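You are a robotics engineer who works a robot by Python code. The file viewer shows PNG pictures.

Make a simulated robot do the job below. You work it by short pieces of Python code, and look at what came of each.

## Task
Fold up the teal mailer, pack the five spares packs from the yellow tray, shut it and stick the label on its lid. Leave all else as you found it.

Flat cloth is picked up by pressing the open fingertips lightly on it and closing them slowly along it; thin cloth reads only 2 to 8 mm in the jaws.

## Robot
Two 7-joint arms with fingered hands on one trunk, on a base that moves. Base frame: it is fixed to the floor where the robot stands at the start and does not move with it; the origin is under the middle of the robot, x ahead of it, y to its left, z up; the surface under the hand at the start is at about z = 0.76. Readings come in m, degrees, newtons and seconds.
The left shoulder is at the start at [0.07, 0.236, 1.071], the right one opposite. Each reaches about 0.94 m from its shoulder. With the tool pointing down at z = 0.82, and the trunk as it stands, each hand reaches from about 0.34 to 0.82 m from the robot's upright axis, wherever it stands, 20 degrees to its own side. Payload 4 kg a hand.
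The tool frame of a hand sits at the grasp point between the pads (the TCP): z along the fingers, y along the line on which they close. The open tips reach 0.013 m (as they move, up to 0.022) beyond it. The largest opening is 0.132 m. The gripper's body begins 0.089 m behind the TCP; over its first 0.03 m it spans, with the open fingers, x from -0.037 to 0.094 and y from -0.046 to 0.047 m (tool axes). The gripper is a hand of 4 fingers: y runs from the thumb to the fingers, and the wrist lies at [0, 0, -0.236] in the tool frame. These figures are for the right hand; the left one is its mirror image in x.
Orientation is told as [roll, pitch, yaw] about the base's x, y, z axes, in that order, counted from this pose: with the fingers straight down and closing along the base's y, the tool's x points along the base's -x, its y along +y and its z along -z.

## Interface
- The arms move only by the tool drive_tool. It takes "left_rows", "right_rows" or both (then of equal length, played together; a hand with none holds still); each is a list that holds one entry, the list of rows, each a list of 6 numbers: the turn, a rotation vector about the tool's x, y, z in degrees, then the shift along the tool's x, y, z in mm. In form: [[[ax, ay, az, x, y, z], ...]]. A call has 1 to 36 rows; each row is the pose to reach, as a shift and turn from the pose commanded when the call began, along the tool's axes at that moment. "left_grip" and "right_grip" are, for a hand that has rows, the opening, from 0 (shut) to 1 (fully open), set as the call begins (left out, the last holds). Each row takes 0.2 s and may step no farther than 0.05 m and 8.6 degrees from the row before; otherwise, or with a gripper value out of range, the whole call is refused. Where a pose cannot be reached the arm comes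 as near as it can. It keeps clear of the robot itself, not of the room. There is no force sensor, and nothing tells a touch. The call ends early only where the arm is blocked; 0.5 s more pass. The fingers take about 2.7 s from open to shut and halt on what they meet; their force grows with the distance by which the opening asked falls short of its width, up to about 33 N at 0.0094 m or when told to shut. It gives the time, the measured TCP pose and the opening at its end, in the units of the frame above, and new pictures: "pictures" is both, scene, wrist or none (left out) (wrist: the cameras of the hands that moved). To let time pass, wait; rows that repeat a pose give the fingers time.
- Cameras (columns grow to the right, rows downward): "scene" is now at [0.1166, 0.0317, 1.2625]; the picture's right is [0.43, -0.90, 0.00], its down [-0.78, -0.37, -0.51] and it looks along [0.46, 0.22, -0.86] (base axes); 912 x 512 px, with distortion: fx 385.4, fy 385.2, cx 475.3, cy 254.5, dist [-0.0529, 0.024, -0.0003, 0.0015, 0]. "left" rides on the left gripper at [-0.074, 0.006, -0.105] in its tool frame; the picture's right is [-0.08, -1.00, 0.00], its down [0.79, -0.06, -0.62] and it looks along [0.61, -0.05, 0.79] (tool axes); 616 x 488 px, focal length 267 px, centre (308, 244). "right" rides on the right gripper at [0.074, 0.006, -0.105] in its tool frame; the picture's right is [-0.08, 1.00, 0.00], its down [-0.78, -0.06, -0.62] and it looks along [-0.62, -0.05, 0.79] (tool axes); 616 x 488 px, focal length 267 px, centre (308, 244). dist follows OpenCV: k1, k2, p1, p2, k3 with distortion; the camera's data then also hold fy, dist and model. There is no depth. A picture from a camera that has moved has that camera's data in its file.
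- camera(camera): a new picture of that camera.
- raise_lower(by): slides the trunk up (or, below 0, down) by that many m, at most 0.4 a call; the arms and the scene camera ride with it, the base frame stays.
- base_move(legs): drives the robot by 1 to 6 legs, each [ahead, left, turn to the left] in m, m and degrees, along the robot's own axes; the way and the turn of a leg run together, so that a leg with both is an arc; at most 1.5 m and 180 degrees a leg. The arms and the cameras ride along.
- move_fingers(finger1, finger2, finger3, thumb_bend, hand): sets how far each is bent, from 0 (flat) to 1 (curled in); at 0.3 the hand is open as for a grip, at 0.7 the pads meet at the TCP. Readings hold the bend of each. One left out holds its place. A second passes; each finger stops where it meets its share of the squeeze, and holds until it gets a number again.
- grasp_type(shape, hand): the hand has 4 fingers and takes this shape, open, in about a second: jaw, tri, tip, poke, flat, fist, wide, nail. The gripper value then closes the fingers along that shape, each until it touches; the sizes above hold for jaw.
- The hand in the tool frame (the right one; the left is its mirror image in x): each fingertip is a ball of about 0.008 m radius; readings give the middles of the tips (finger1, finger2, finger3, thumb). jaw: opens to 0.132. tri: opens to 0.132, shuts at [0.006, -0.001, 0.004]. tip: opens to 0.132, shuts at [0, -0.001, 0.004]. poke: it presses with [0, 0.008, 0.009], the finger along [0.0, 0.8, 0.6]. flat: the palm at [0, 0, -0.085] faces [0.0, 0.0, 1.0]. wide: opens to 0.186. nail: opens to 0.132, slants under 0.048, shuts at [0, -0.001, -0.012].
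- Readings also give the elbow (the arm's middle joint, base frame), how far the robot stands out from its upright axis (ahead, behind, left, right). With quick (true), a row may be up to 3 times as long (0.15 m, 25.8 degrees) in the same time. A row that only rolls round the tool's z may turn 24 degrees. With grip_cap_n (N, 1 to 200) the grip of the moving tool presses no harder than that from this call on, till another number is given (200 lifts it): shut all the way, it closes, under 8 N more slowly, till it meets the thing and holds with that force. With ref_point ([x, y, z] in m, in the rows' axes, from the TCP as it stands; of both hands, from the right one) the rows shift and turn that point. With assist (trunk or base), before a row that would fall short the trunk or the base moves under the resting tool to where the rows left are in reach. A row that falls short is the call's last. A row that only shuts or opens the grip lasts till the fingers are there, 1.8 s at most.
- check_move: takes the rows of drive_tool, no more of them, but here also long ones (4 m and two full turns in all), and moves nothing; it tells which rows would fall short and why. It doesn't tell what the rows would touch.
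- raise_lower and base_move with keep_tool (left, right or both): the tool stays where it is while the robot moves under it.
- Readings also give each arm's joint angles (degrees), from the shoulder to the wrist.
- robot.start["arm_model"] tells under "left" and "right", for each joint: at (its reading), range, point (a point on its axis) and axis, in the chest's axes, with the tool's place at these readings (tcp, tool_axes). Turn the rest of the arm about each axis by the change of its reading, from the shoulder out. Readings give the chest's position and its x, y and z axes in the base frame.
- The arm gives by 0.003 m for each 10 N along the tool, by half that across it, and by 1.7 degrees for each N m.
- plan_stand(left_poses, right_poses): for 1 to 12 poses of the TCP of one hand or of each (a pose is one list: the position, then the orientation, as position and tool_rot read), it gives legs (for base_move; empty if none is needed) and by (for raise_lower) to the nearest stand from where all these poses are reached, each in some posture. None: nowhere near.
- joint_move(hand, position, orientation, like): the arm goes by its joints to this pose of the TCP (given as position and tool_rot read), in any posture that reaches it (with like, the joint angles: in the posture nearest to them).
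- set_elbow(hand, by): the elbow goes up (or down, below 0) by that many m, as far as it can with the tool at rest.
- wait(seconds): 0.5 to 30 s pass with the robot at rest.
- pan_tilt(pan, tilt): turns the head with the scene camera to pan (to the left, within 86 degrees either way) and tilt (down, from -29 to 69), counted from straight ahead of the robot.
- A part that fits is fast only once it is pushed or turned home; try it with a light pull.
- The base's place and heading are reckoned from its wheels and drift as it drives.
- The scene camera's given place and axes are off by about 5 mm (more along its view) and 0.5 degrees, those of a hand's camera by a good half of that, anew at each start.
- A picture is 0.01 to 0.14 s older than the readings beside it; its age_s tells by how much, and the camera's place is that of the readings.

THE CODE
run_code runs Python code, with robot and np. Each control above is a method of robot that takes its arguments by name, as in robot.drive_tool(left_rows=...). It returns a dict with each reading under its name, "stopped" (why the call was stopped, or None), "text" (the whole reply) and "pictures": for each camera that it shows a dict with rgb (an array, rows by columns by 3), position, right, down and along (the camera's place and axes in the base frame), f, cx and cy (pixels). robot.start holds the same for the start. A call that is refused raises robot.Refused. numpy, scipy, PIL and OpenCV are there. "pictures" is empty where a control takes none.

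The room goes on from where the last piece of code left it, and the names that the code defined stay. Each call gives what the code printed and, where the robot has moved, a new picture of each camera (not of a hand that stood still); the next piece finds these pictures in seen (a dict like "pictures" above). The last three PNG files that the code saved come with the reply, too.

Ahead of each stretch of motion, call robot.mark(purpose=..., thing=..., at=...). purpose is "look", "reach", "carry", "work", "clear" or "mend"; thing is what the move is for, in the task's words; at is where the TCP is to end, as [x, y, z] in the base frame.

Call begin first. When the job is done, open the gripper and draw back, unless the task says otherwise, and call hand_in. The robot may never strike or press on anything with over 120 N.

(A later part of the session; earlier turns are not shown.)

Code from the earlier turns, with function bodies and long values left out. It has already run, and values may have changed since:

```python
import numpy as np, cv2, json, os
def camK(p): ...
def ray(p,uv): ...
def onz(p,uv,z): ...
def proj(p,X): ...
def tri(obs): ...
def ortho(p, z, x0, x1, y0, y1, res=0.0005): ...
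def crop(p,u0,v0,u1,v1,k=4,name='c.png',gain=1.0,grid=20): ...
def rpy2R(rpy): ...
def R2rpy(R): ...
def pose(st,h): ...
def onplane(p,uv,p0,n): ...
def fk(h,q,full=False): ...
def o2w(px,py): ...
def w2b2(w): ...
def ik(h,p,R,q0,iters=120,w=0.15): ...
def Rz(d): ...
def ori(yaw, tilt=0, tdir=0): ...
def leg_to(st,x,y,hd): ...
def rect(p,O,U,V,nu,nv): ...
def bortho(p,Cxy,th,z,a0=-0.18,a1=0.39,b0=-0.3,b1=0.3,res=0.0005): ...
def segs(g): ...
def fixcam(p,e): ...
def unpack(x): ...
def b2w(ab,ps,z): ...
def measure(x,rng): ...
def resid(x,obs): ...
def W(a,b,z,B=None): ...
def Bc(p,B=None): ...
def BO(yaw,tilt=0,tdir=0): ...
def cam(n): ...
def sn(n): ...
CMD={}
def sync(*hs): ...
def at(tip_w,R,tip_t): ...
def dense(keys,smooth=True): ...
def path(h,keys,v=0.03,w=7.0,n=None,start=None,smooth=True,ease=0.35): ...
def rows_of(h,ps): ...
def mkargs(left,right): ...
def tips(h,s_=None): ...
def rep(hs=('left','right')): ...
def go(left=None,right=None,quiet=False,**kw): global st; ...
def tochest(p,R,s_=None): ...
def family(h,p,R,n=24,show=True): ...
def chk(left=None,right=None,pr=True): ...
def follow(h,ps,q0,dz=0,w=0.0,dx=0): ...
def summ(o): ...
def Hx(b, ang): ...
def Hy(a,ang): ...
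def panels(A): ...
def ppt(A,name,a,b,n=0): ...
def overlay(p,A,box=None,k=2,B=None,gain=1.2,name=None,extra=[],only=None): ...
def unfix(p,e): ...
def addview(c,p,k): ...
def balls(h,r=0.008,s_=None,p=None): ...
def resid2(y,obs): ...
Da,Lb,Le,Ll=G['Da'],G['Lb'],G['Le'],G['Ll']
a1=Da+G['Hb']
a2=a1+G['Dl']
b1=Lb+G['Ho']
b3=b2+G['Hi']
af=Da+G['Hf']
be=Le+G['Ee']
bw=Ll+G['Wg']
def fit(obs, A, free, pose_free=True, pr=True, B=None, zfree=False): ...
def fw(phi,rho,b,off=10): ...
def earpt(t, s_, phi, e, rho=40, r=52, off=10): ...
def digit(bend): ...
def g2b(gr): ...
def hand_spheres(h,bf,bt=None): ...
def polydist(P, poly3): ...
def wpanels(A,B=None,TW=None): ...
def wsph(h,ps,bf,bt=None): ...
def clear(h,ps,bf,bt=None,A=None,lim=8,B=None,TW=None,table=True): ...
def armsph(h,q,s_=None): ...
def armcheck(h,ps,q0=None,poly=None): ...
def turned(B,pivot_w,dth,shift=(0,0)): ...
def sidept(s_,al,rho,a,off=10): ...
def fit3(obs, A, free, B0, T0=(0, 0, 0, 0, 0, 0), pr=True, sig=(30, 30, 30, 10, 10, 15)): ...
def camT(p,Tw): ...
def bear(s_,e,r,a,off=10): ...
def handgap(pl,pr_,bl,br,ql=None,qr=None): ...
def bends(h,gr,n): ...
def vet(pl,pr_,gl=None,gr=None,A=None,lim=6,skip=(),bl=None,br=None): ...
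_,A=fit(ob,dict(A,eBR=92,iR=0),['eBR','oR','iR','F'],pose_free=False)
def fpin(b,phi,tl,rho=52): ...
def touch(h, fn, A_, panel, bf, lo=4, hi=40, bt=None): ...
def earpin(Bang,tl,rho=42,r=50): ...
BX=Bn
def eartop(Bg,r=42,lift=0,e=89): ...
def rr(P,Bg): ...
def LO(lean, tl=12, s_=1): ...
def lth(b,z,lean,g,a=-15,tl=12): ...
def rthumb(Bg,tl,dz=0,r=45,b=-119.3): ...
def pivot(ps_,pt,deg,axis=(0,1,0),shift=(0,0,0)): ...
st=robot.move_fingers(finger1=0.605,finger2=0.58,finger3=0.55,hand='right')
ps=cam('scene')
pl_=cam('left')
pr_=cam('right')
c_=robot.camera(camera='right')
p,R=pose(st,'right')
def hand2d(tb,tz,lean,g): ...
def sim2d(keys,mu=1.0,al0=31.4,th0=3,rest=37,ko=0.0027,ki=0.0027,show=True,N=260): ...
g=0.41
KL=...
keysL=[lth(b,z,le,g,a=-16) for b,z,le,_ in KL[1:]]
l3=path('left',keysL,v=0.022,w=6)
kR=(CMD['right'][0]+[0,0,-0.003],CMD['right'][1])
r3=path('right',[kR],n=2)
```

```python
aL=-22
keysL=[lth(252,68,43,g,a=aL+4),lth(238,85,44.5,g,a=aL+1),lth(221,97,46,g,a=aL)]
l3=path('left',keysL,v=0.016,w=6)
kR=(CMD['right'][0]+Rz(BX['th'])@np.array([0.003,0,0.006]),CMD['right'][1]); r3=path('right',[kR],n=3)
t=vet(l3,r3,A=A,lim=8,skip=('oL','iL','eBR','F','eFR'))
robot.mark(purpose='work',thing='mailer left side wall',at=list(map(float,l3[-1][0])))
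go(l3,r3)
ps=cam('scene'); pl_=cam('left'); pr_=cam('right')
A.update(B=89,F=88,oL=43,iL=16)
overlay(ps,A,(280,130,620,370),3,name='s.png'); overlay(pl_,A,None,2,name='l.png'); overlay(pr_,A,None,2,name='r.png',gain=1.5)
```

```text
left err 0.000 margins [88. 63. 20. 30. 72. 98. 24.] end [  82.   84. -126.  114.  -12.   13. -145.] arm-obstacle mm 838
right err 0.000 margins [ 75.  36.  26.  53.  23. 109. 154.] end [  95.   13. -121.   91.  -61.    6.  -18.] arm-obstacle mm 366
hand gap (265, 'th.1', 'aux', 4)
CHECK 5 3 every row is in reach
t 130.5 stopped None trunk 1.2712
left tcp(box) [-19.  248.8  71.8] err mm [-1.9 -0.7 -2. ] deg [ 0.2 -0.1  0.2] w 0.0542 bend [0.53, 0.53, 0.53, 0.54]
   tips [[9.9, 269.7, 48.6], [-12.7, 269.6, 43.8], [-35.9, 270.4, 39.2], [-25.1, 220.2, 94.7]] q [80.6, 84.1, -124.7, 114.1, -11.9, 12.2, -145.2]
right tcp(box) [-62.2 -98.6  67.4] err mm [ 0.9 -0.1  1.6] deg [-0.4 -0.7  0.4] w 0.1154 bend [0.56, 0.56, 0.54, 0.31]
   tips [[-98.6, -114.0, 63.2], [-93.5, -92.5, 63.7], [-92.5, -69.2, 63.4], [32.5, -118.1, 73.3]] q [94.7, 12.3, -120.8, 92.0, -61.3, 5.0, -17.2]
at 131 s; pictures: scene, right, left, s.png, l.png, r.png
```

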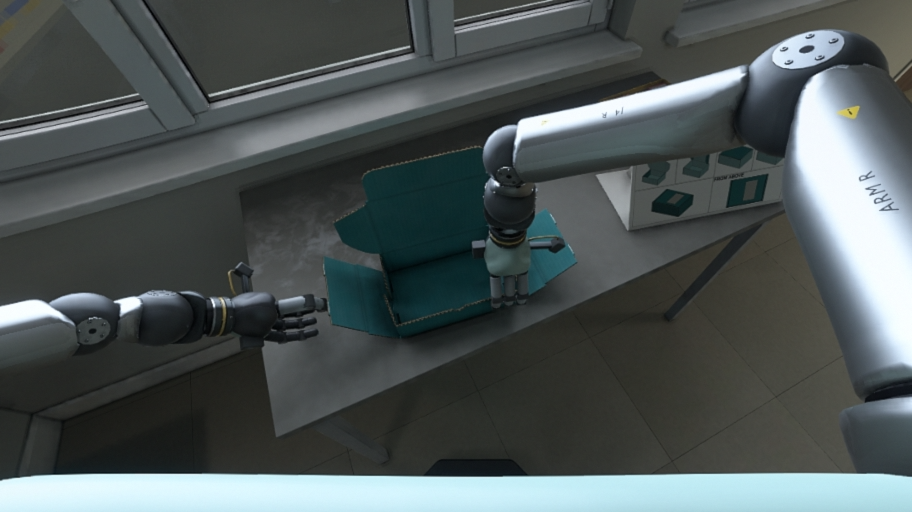

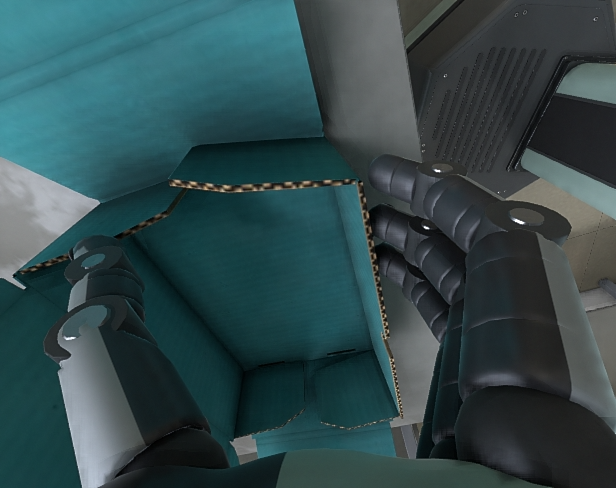

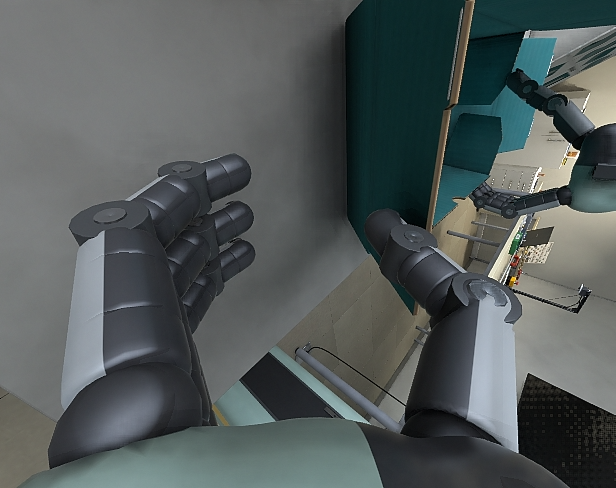

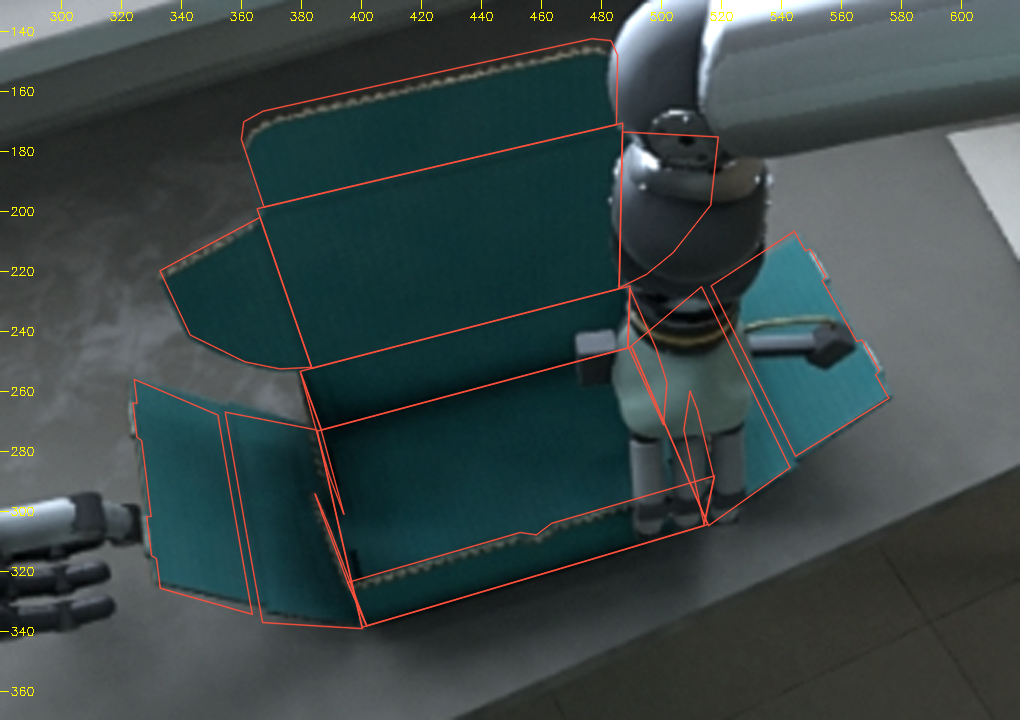

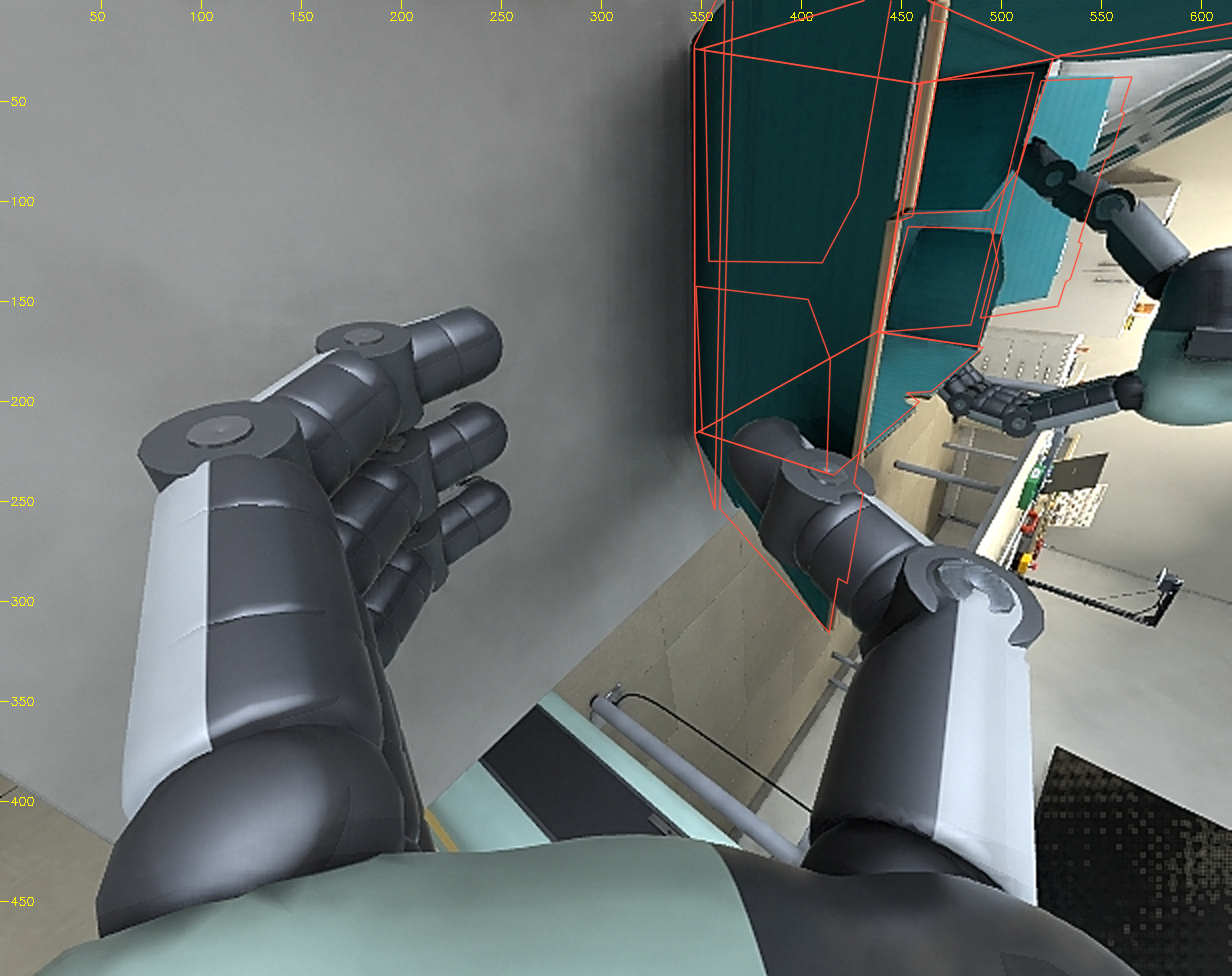

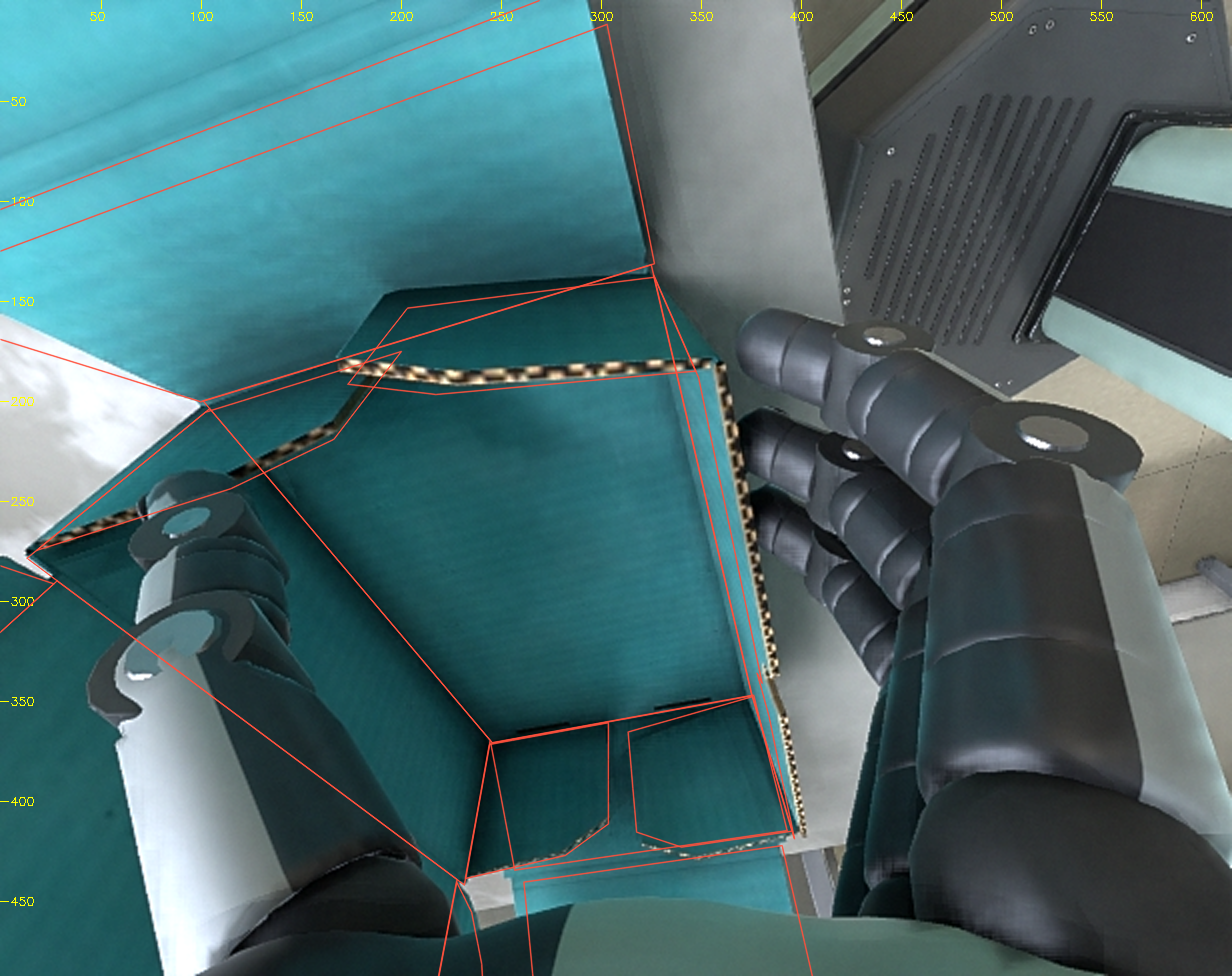

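```python
keysL=[lth(184,116,50,g,a=aL),lth(160,121,51,g,a=aL)]
l3=path('left',keysL,v=0.016,w=6)
kR=(CMD['right'][0]+Rz(BX['th'])@np.array([0.001,0,0.0007]),CMD['right'][1]); r3=path('right',[kR],n=2)
chk(l3,r3)
go(l3,r3)
ps=cam('scene'); pl_=cam('left'); pr_=cam('right')
A.update(B=90.5,F=85,oL=58,iL=40,eFR=76)
overlay(ps,A,(280,130,620,370),3,name='s.png'); overlay(pl_,A,None,2,name='l.png'); overlay(pr_,A,None,2,name='r.png',gain=1.5)
```

```text
CHECK 5 2 every row is in reach
t 132.0 stopped None trunk 1.2713
left tcp(box) [-16.3 186.7  95.4] err mm [ 0.3  0.4 -0. ] deg [ 0.2 -0.2  0.2] w 0.0551 bend [0.53, 0.53, 0.53, 0.53]
   tips [[13.0, 205.0, 70.6], [-9.6, 204.9, 65.7], [-32.7, 205.8, 61.1], [-22.6, 161.2, 120.9]] q [79.0, 79.1, -122.0, 116.6, -7.7, 9.9, -140.6]
right tcp(box) [-61.  -98.1  66.3] err mm [ 1.1  0.4 -0.2] deg [-0.2  0.1  0.1] w 0.1106 bend [0.56, 0.56, 0.55, 0.32]
   tips [[-97.5, -113.3, 62.6], [-90.7, -92.6, 62.3], [-88.4, -70.1, 61.3], [28.8, -116.4, 67.1]] q [94.5, 12.0, -120.8, 90.9, -61.6, 6.2, -17.8]
at 132 s; pictures: scene, right, left, s.png, l.png, r.png
```

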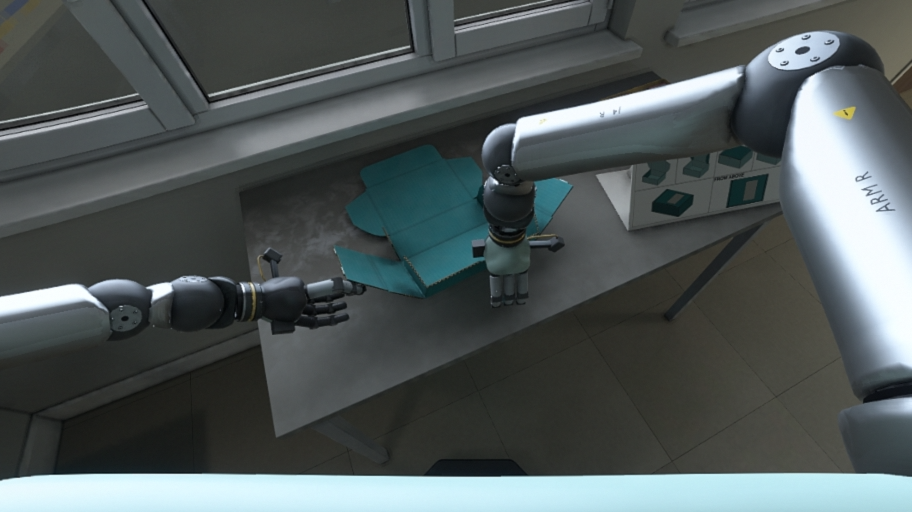

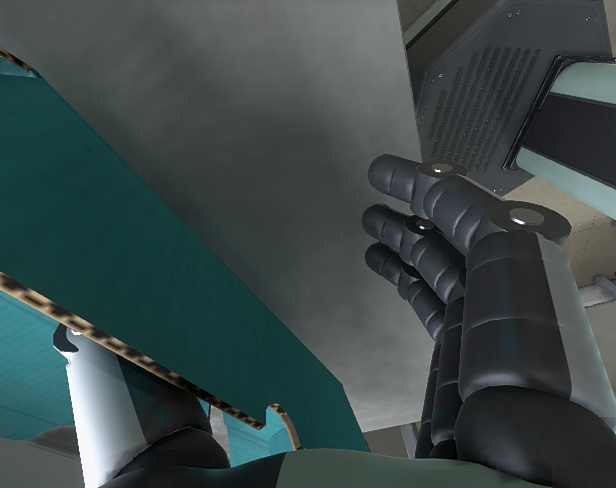

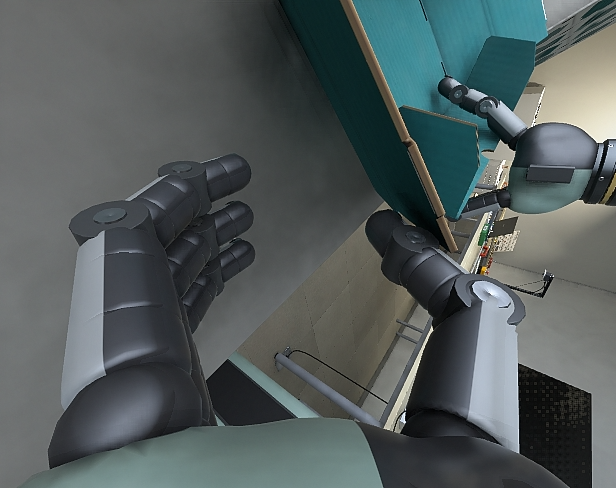

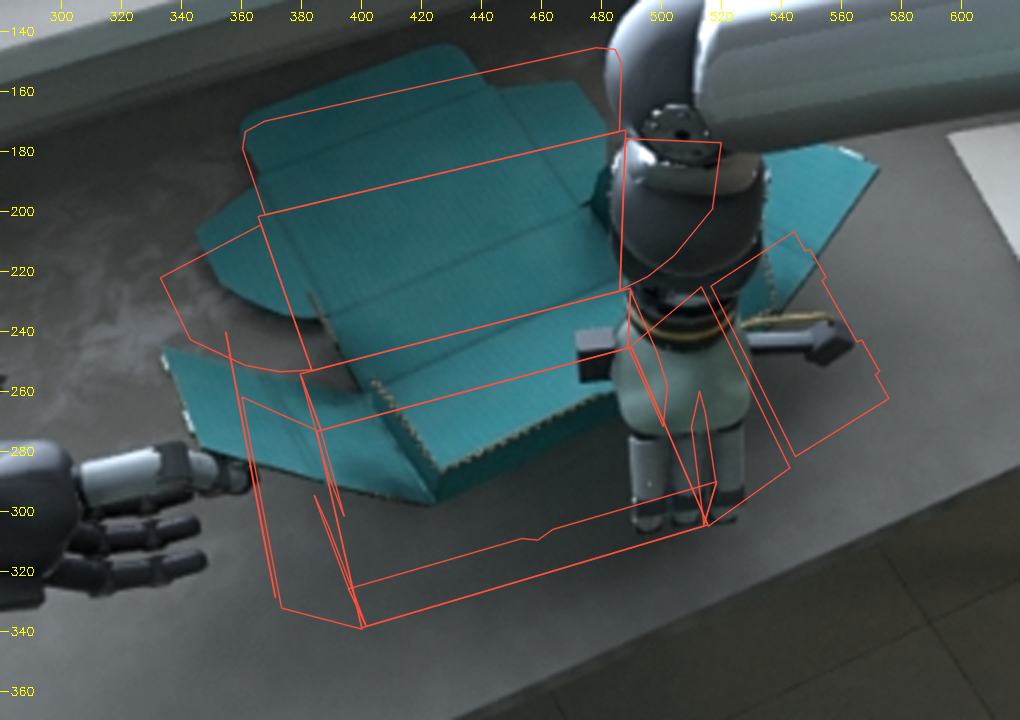

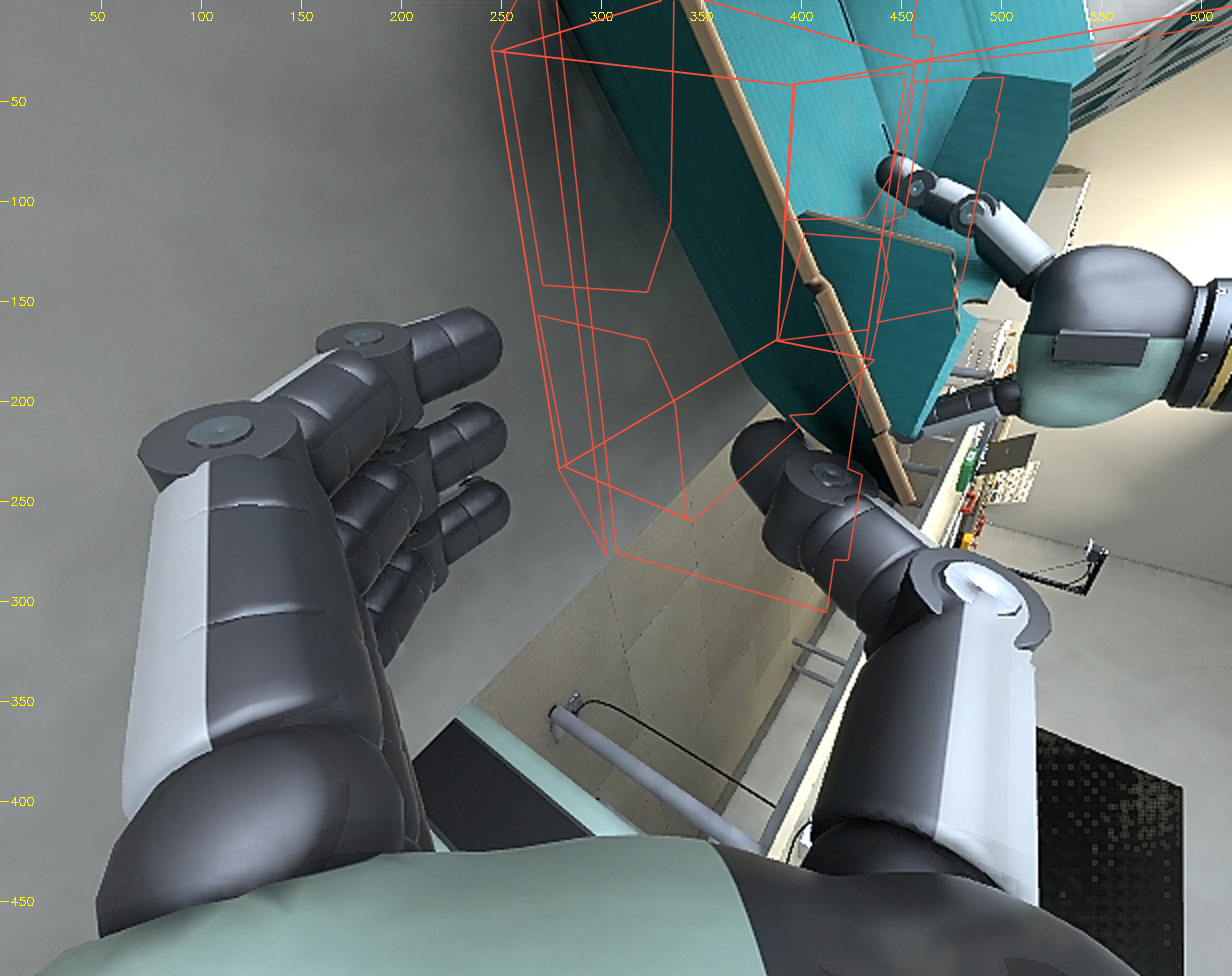

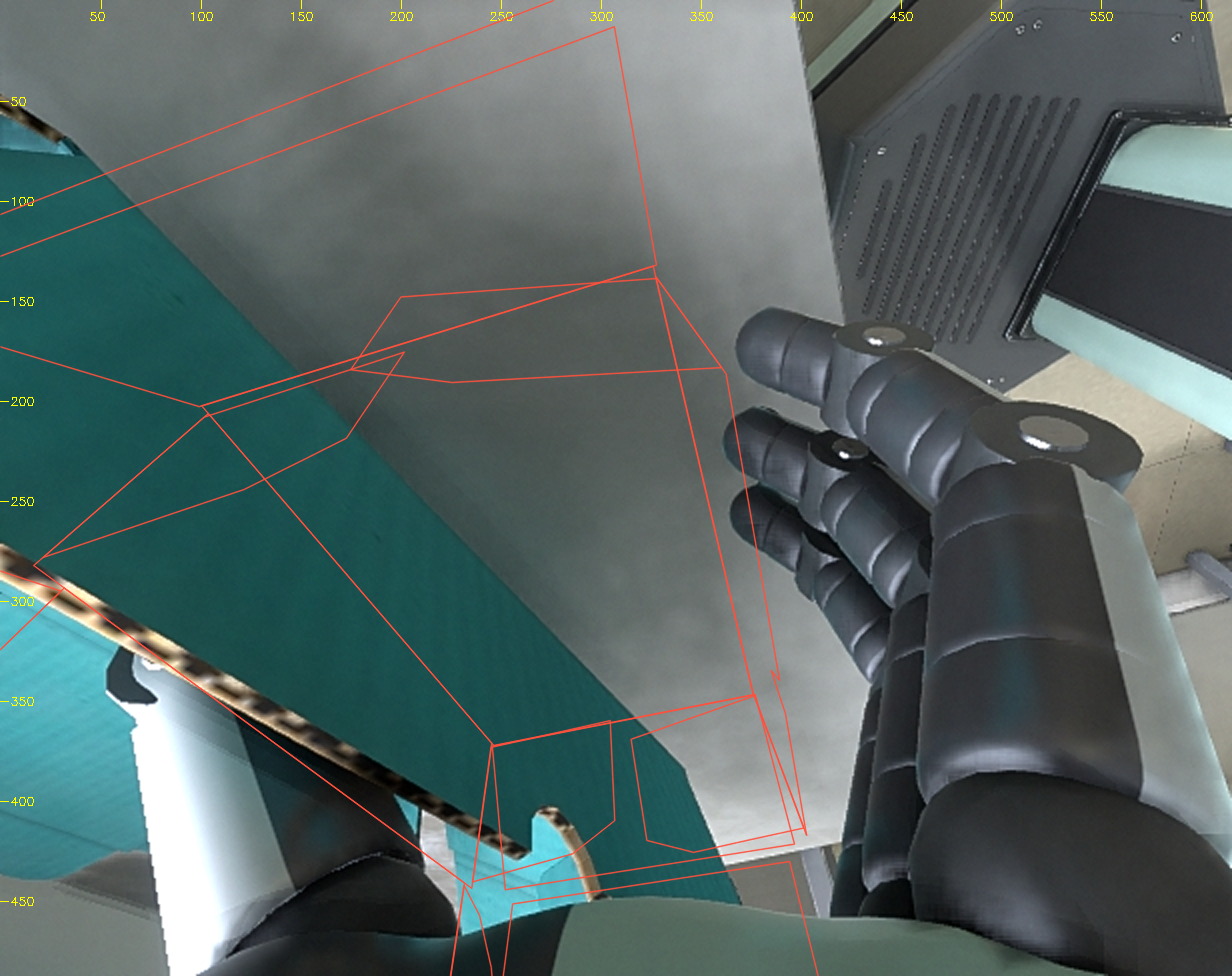

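```python
ps=cam('scene'); pl_=cam('left'); pr_=cam('right')
crop(ps,310,125,600,325,4,'s.png',gain=1.5,grid=10); crop(pl_,260,0,616,300,3,'l.png',gain=1.3); crop(pr_,0,0,616,488,2,'r.png',gain=1.4,grid=50)
```

```text
at 132 s; pictures: s.png, l.png, r.png
```

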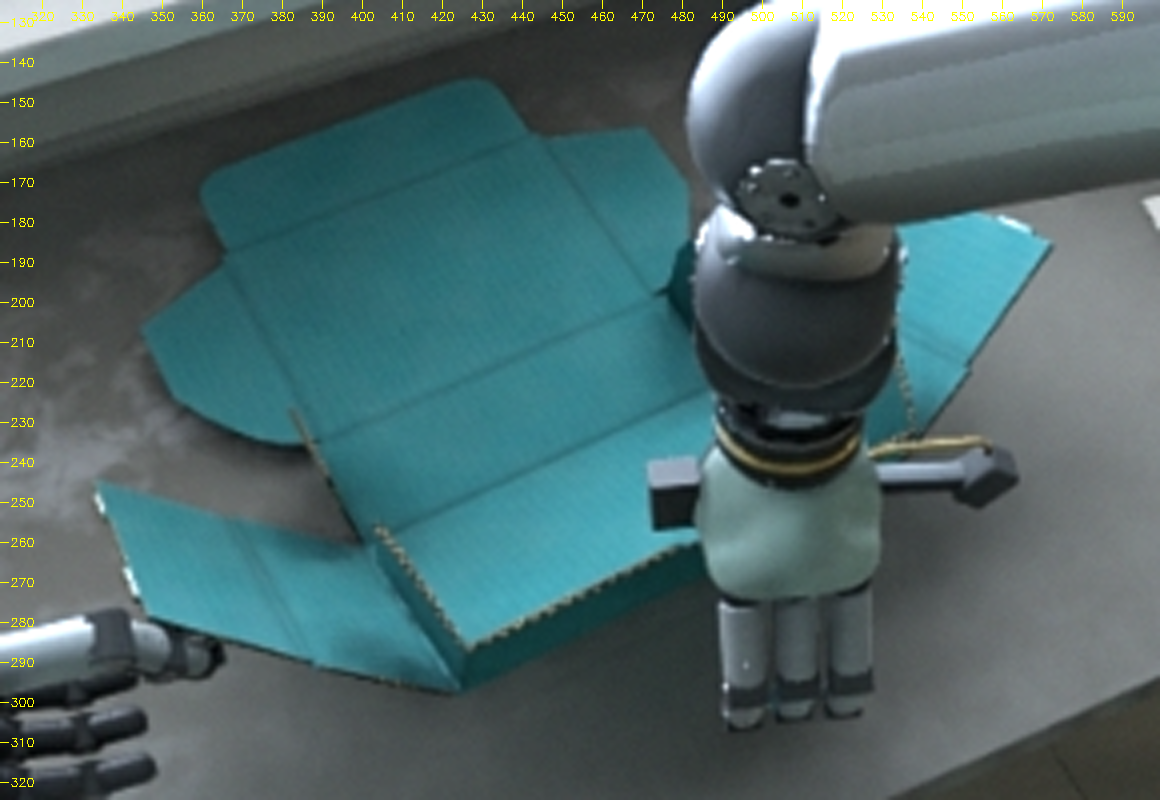

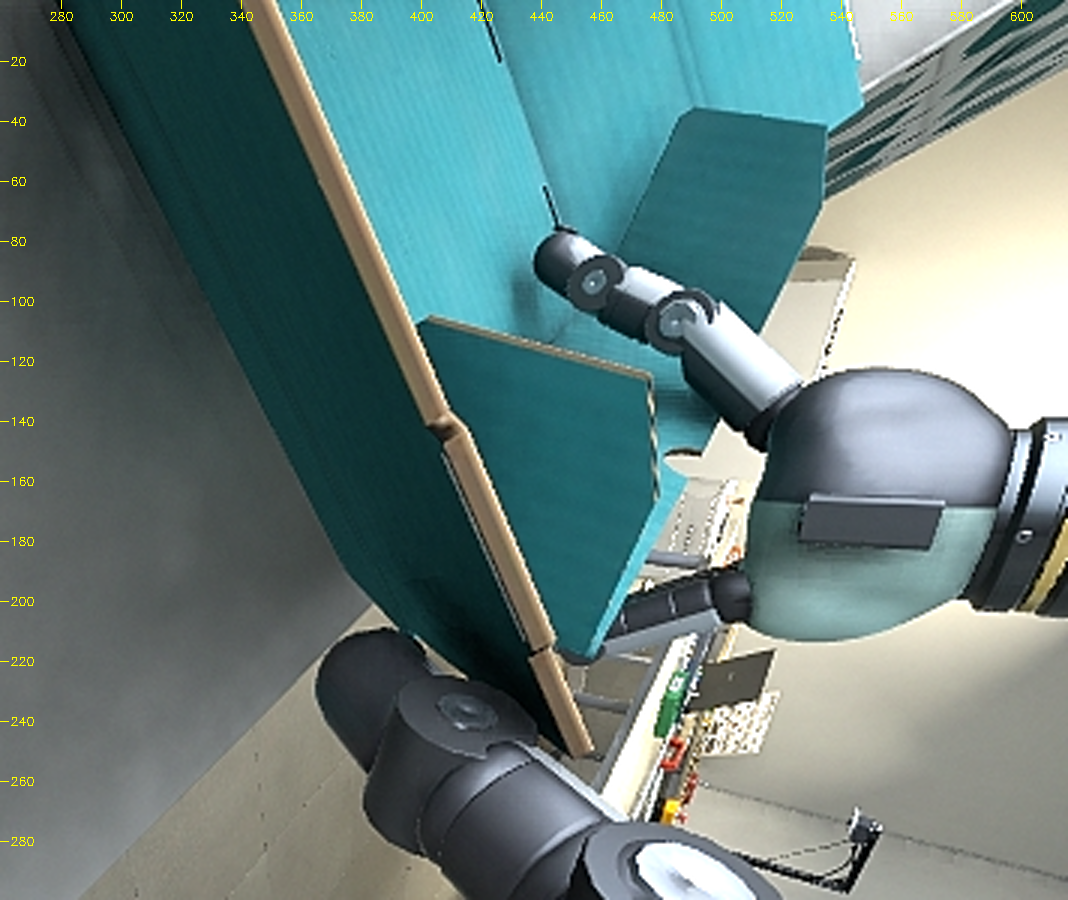

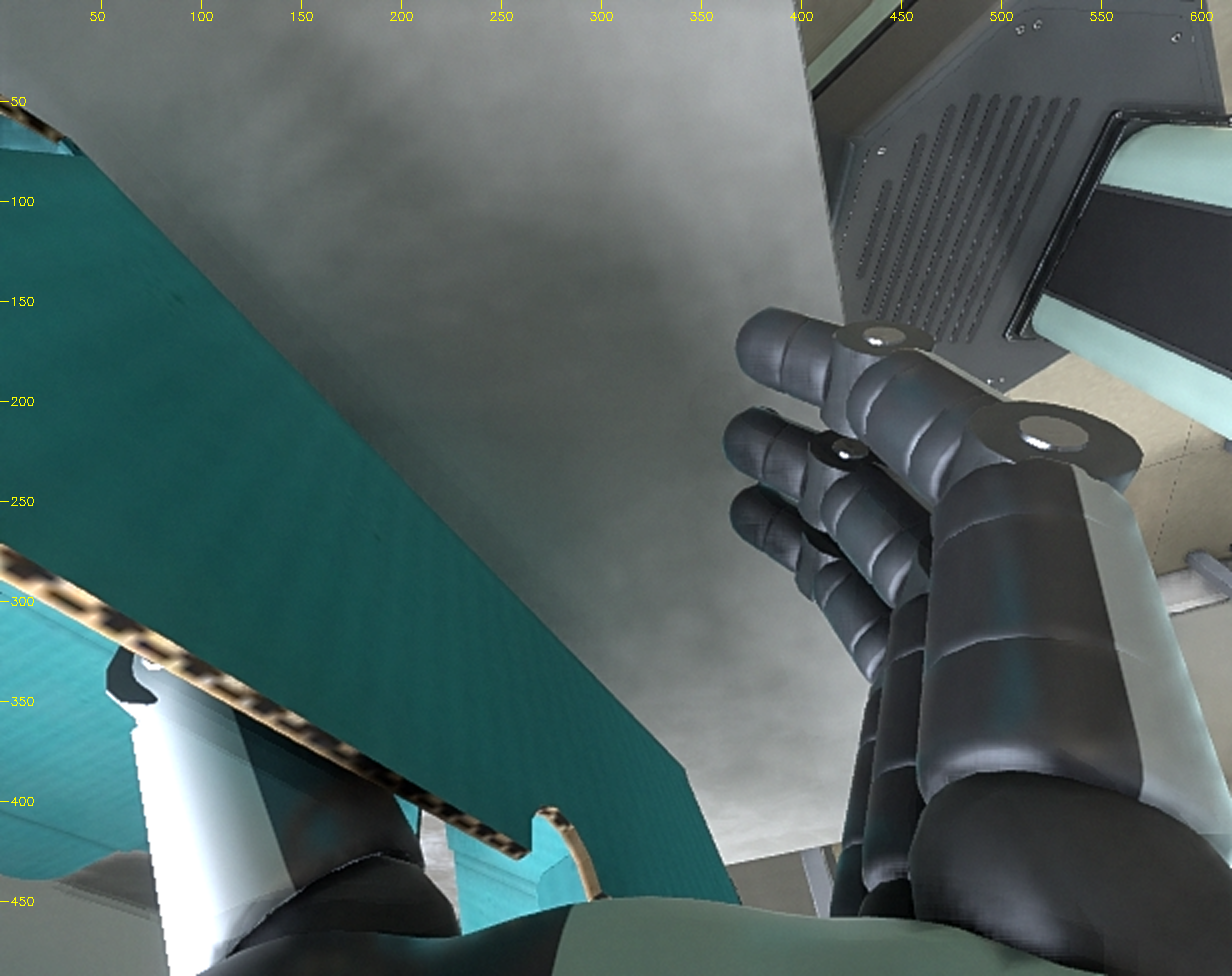

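```python
obs=[(ps,'base',(-Da,Lb),(424,297)),(ps,'F',(-af,Le),(426,285.5)),(ps,'base',(Da,Lb),(400,260)),(ps,'B',(a1,Le),(388,235.5)),(ps,'lid',(a1,-Ll),(474,198)),
(ps,'lid',(a2,Ll),(366,188)),(ps,'lid',(a2,-Ll),(444,158)),(ps,'wL',(a1+124,bw),(345,207)),(ps,'wR',(a1+124,-bw),(470,156.5)),
(ps,'iL',(74,b3),(334,244.5)),(ps,'iL',(-74,b3),(346,277.5)),(ps,'oL',(-Da-1,b1),(388,291)),(ps,'iR',(-74,-b3),(572,185.5)),(ps,'oR',(-Da-1,-b1),(552,217)),
(pl_,'iL',(-74,b3),(456,250)),(pl_,'iR',(-74,-b3),(547,34)),(pl_,'base',(-Da,Lb),(375,191)),(pl_,'base',(-24.7,-113.8),(441,62)),(pl_,'base',(24.7,-113.8),(426,20)),
(pr_,'base',(-Da,-Lb),(40,76)),(pr_,'base',(-Da,Lb),(342,383)),(pr_,'F',(-af,-11),(263,425)),(pl_,'eFR',(-Da-55,-be),(535,42)),(pl_,'eFL',(-Da-55,be),(476,125)),(ps,'eFL',(-Da-55,be),(404,256)),(ps,'eBL',(Da+55,be),(382.5,227))]
A1=dict(A,B=30,F=60,oL=50,iL=10,eFR=70,eBL=88,eFL=84)
TW,A2,v=fit3(obs,A1,['F','B','lid','oL','iL','oR','iR','eFR','eFL','eBL'],BX,T0=(60,0,35,0,25,10),sig=(100,100,100,50,50,50))
overlay(camT(ps,TW),A2,(310,125,600,325),4,name='s.png'); overlay(camT(pl_,TW),A2,(260,0,616,300),3,name='l.png')
for n,P in wpanels(A2,None,TW).items(): print(n,np.round([Bc(q) for q in P]).astype(int).tolist())
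print(clear('left',pose(st,'left'),0.535,A=A2,TW=TW,lim=25),clear('right',pose(st,'right'),0.56,0.11,A=A2,TW=TW,lim=25))
```

```text
pose [ 52.4 -47.9  31.6   0.4  24.4  12.1] {'F': 49.4, 'B': 35.4, 'lid': -6.9, 'oL': 41.4, 'iL': 3.5, 'oR': 35.7, 'iR': -0.0, 'eFR': 67.2, 'eFL': 82.9, 'eBL': 83.1} res [ 0.4  0.9  0.8  1.2 -0.7  2.  -1.1 -0.2 -0.7  0.4 -0.8  0.3  0.1 -0.  -0.3 -0.5  0.9  0.5 -1.2 -0.2  1.   1.7  1.2  0.4  0.6  0.1 -0.5  0.5  0.1  0.   0.7
  1.4 -0.6 -5.5 -2.2 -0.6 -1.3  1.  -1.  -0.1 -0.9  1.9  0.8  0.3 -0.8 -0.3 -0.2 -0.5 -0.7 -0.1  0.   0.1]
base [[7, -180, 62], [-43, 54, 64], [97, 84, -1], [147, -150, -3]]
F [[6, -178, 63], [-14, -182, 133], [-36, -78, 134], [-36, -67, 124], [-40, -58, 134], [-62, 47, 135], [-43, 51, 64]]
B [[147, -147, -3], [217, -133, 11], [168, 96, 13], [98, 82, -1]]
lid [[215, -125, 11], [365, -93, 22], [320, 120, 24], [170, 88, 13]]
tuck [[364, -89, 22], [414, -79, 26], [424, -72, 27], [426, -61, 27], [389, 115, 28], [382, 125, 28], [371, 127, 27], [321, 116, 23]]
eFL [[-43, 52, 67], [25, 76, 88], [11, 73, 138], [-12, 65, 143], [-61, 48, 132]]
eBL [[100, 83, 0], [85, 88, 73], [135, 99, 83], [150, 100, 64], [165, 97, 13]]
wL [[171, 89, 13], [173, 110, 13], [185, 131, 15], [218, 164, 17], [278, 176, 22], [313, 119, 23]]
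oL [[-44, 55, 65], [-35, 112, 109], [106, 143, 43], [98, 85, -1]]
iL [[-31, 118, 111], [-20, 172, 157], [-3, 175, 149], [-1, 178, 151], [22, 183, 140], [22, 181, 137], [70, 191, 115], [72, 194, 117], [95, 199, 106], [95, 196, 103], [112, 200, 95], [103, 147, 49]]
eFR [[6, -178, 66], [76, -193, 85], [62, -197, 135], [38, -193, 140], [-12, -183, 130]]
eBR [[149, -148, -1], [136, -152, 72], [186, -141, 82], [201, -138, 63], [214, -134, 12]]
wR [[216, -125, 11], [227, -143, 12], [246, -158, 13], [290, -174, 15], [349, -161, 20], [358, -95, 22]]
oR [[6, -181, 63], [36, -236, 101], [177, -205, 36], [148, -151, -3]]
iR [[43, -240, 103], [72, -293, 140], [89, -289, 132], [91, -291, 134], [115, -287, 123], [114, -284, 121], [162, -273, 98], [164, -276, 100], [188, -271, 89], [187, -268, 87], [204, -264, 79], [176, -211, 41]]
{'iL': ('th.1', -0.1)} {'base': ('th.2', 10.0), 'F': ('th.0', 6.4)}
at 132 s; pictures: s.png, l.png
```

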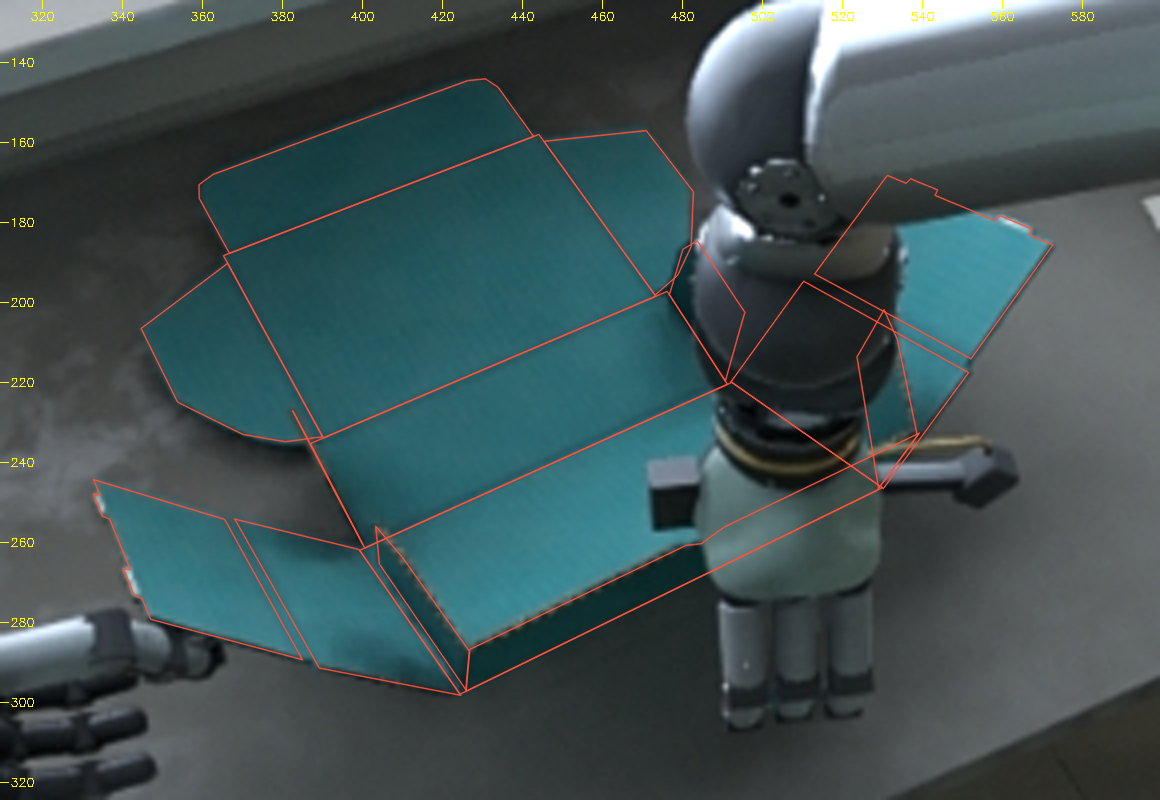

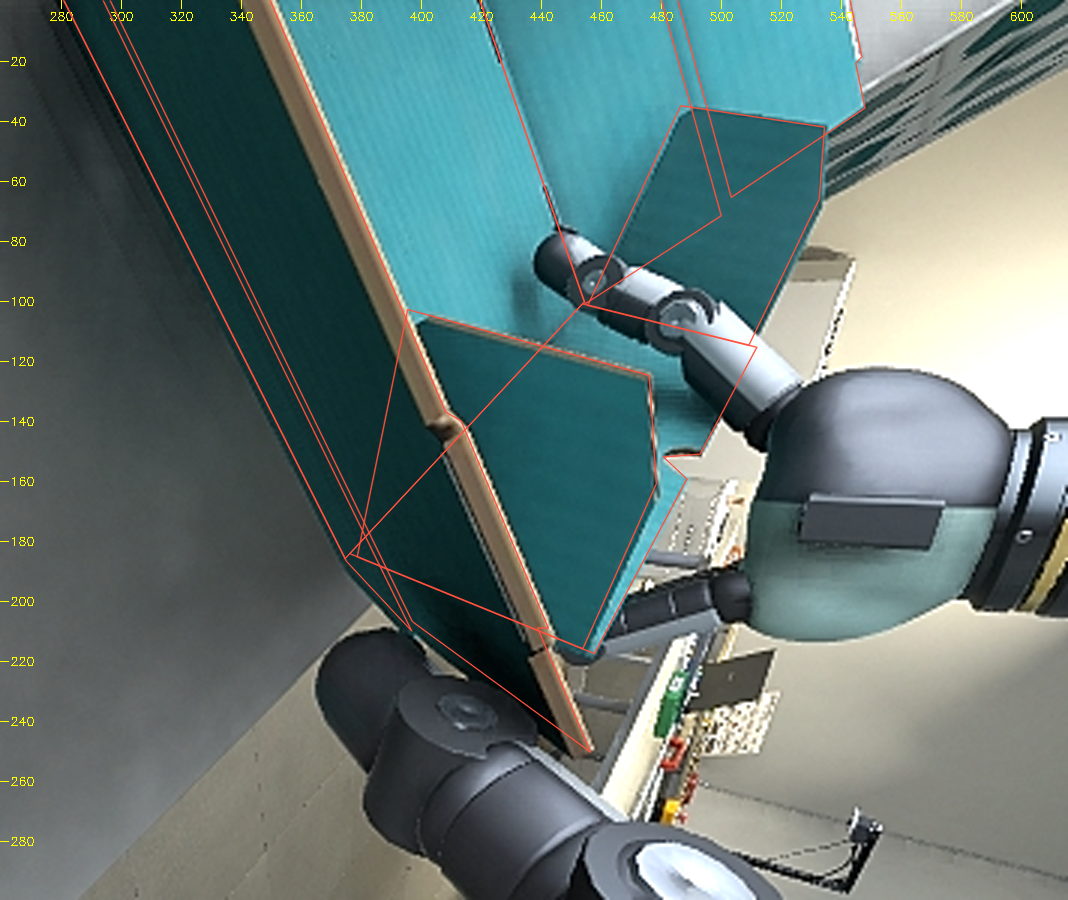

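```python
BOLD=dict(BX); AT=dict(A2); TWT=TW.copy()
Pb=wpanels(AT,BOLD,TWT)['base']; mid=(Pb[2]+Pb[3])/2; dv=Pb[2]-Pb[3]; thn=np.degrees(np.arctan2(dv[1],dv[0]))-90
BX.update(c=(mid-Rz(thn)@[Da/1000,0,0])[:2],th=thn); print(BX)
A.update(F=50,B=35,lid=-7,oL=40,iL=4,oR=36,iR=0,eFR=67,eFL=83,eBL=84,eBR=87)
rep()
def both_clear(h,pp,b,bt=None,lim=10):
    for i,p in enumerate(pp):
        c1=clear(h,p,b,bt,A=AT,B=BOLD,TW=TWT,lim=lim); c2=clear(h,p,b,bt,A=A,lim=lim)
        if c1 or c2: print(i,np.round(Bc(p[0])),'tilted',c1,'flat',c2)
p0,R0=CMD['left']; Rb=Rz(BX['th'])
keysL=[(p0+Rb@[-0.018,0.022,0.004],R0),(W(-50,268,165),LO(36,9)),(W(-42,200,200),LO(16,5)),(W(-32,105,190),LO(4,1)),(W(-28,48,150),LO(0,0)),(W(-26,42,100),LO(0,0))]
l4=path('left',keysL,v=0.035,w=7)
both_clear('left',l4,0.535)
vet(l4,None)
```

```text
{'c': array([0.4309, 0.1074]), 'th': np.float64(5.783104894909698), 'z': np.float64(0.7630000093281858)}
t 132.0 stopped None trunk 1.2713
left tcp(box) [-11.2 243.6  95.4] err mm [ 0.4  0.3 -0. ] deg [ 0.2 -0.2  0.2] w 0.0551 bend [0.53, 0.53, 0.53, 0.53]
   tips [[21.2, 255.4, 70.6], [-0.9, 260.0, 65.7], [-23.4, 265.6, 61.1], [-22.7, 219.9, 120.9]] q [79.0, 79.1, -122.0, 116.6, -7.7, 9.9, -140.6]
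right tcp(box) [-113.9  -25.8   66.3] err mm [ 1.2  0.2 -0.2] deg [-0.2  0.1  0.1] w 0.1106 bend [0.56, 0.56, 0.55, 0.32]
   tips [[-152.7, -33.1, 62.6], [-141.8, -14.2, 62.3], [-134.9, 7.3, 61.3], [-29.8, -62.3, 67.1]] q [94.5, 12.0, -120.8, 90.9, -61.6, 6.2, -17.8]
0 [-24. 260.  97.] tilted {} flat {'iL': ('th.2', 9.6)}
left err 0.000 margins [ 68.  35.  24.   4.  10. 100.  30.] end [  92.   12. -111.   83.  -70.    5.  -78.] arm-obstacle mm 427
hand gap (2, 'palm', 'aux', 15)
CHECK 16 0 every row is in reach
at 132 s; pictures: scene
```

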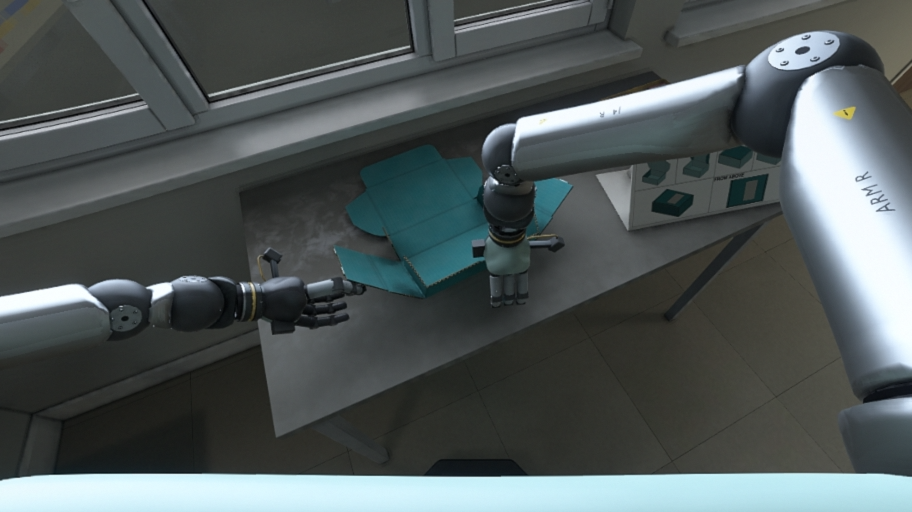

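```python
keysL=[(p0+Rb@[-0.018,0.022,0.004],R0),(W(-45,275,160),LO(34,7)),(W(-25,215,192),LO(15,3)),(W(-18,115,182),LO(4,0)),(W(-24,55,150),LO(0,0)),(W(-26,45,105),LO(0,0))]
l4=path('left',keysL,v=0.035,w=7)
THR=np.array([0,-0.0945,-0.0067]); q0,S0=CMD['right']
keysR=[(q0+Rb@[0.004,0,0.05],S0),(q0+Rb@[0.015,-0.008,0.102],Rz(2)@S0),at(W(60,-105,182),BO(76,0,0),THR),at(W(98,-120,170),BO(80,0,0),THR)]
r4=path('right',keysR,n=11)
both_clear('left',l4,0.535); both_clear('right',r4,0.56,0.11)
vet(l4,r4,br=0.4)
```

```text
0 [-24. 259.  97.] tilted {} flat {'iL': ('th.2', 9.7)}
left err 0.000 margins [ 69.  36.  24.   6.  10. 102.  30.] end [  93.   13. -110.   84.  -70.    4.  -78.] arm-obstacle mm 431
right err 0.000 margins [ 64.  26.  21.  49.  16.  88. 123.] end [ 103.    3. -126.   62.  -64.   27.  -49.] arm-obstacle mm 302
hand gap (37, 'arm', 'arm', 14)
CHECK 16 11 every row is in reach
at 132 s; pictures: scene
```

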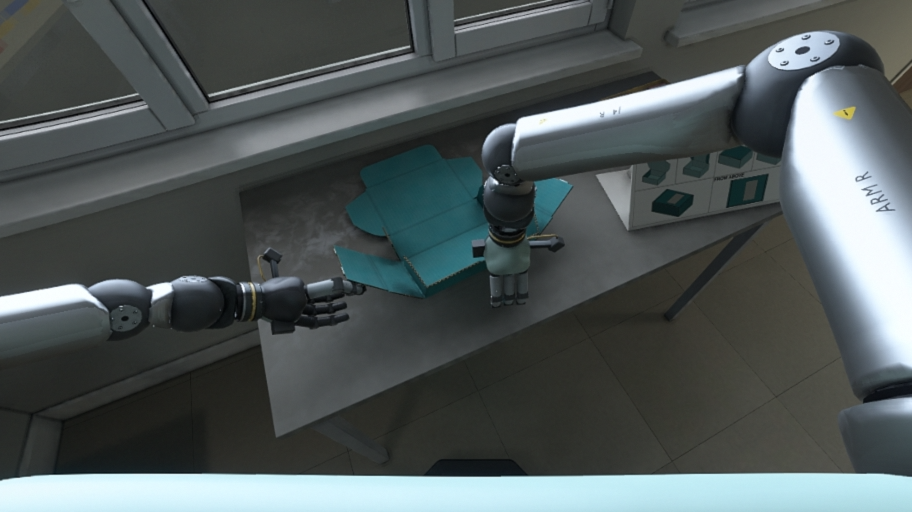

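```python
robot.mark(purpose='mend',thing='mailer (tipped back; press its base flat again)',at=list(map(float,W(-26,45,10))))
go(l4,r4)
ps=cam('scene'); pl_=cam('left'); pr_=cam('right')
overlay(ps,A,(300,110,620,350),3,name='s.png'); overlay(pl_,A,None,2,name='l.png'); overlay(pr_,A,None,2,name='r.png',gain=1.3)
```

```text
t 136.6 stopped None trunk 1.2712
left tcp(box) [-25.6  46.  105. ] err mm [ 0.4  1.  -0. ] deg [0.1 0.1 0.2] w 0.054 bend [0.54, 0.53, 0.53, 0.54]
   tips [[-2.3, 81.2, 99.9], [-24.7, 81.5, 98.9], [-49.0, 81.3, 100.9], [-25.2, 9.1, 101.2]] q [95.8, 12.0, -115.5, 86.2, -66.1, 7.1, -75.5]
right tcp(box) [   5.3 -104.5  161.7] err mm [ 0.4 -0.9 -1.6] deg [-0.4  0.3 -0.1] w 0.11 bend [0.56, 0.57, 0.55, 0.32]
   tips [[-30.6, -120.7, 156.4], [-23.9, -99.7, 156.3], [-23.3, -76.0, 156.6], [95.4, -120.5, 166.7]] q [102.7, 3.3, -125.2, 62.7, -64.4, 26.3, -48.3]
at 137 s; pictures: scene, right, left, s.png, l.png, r.png
```

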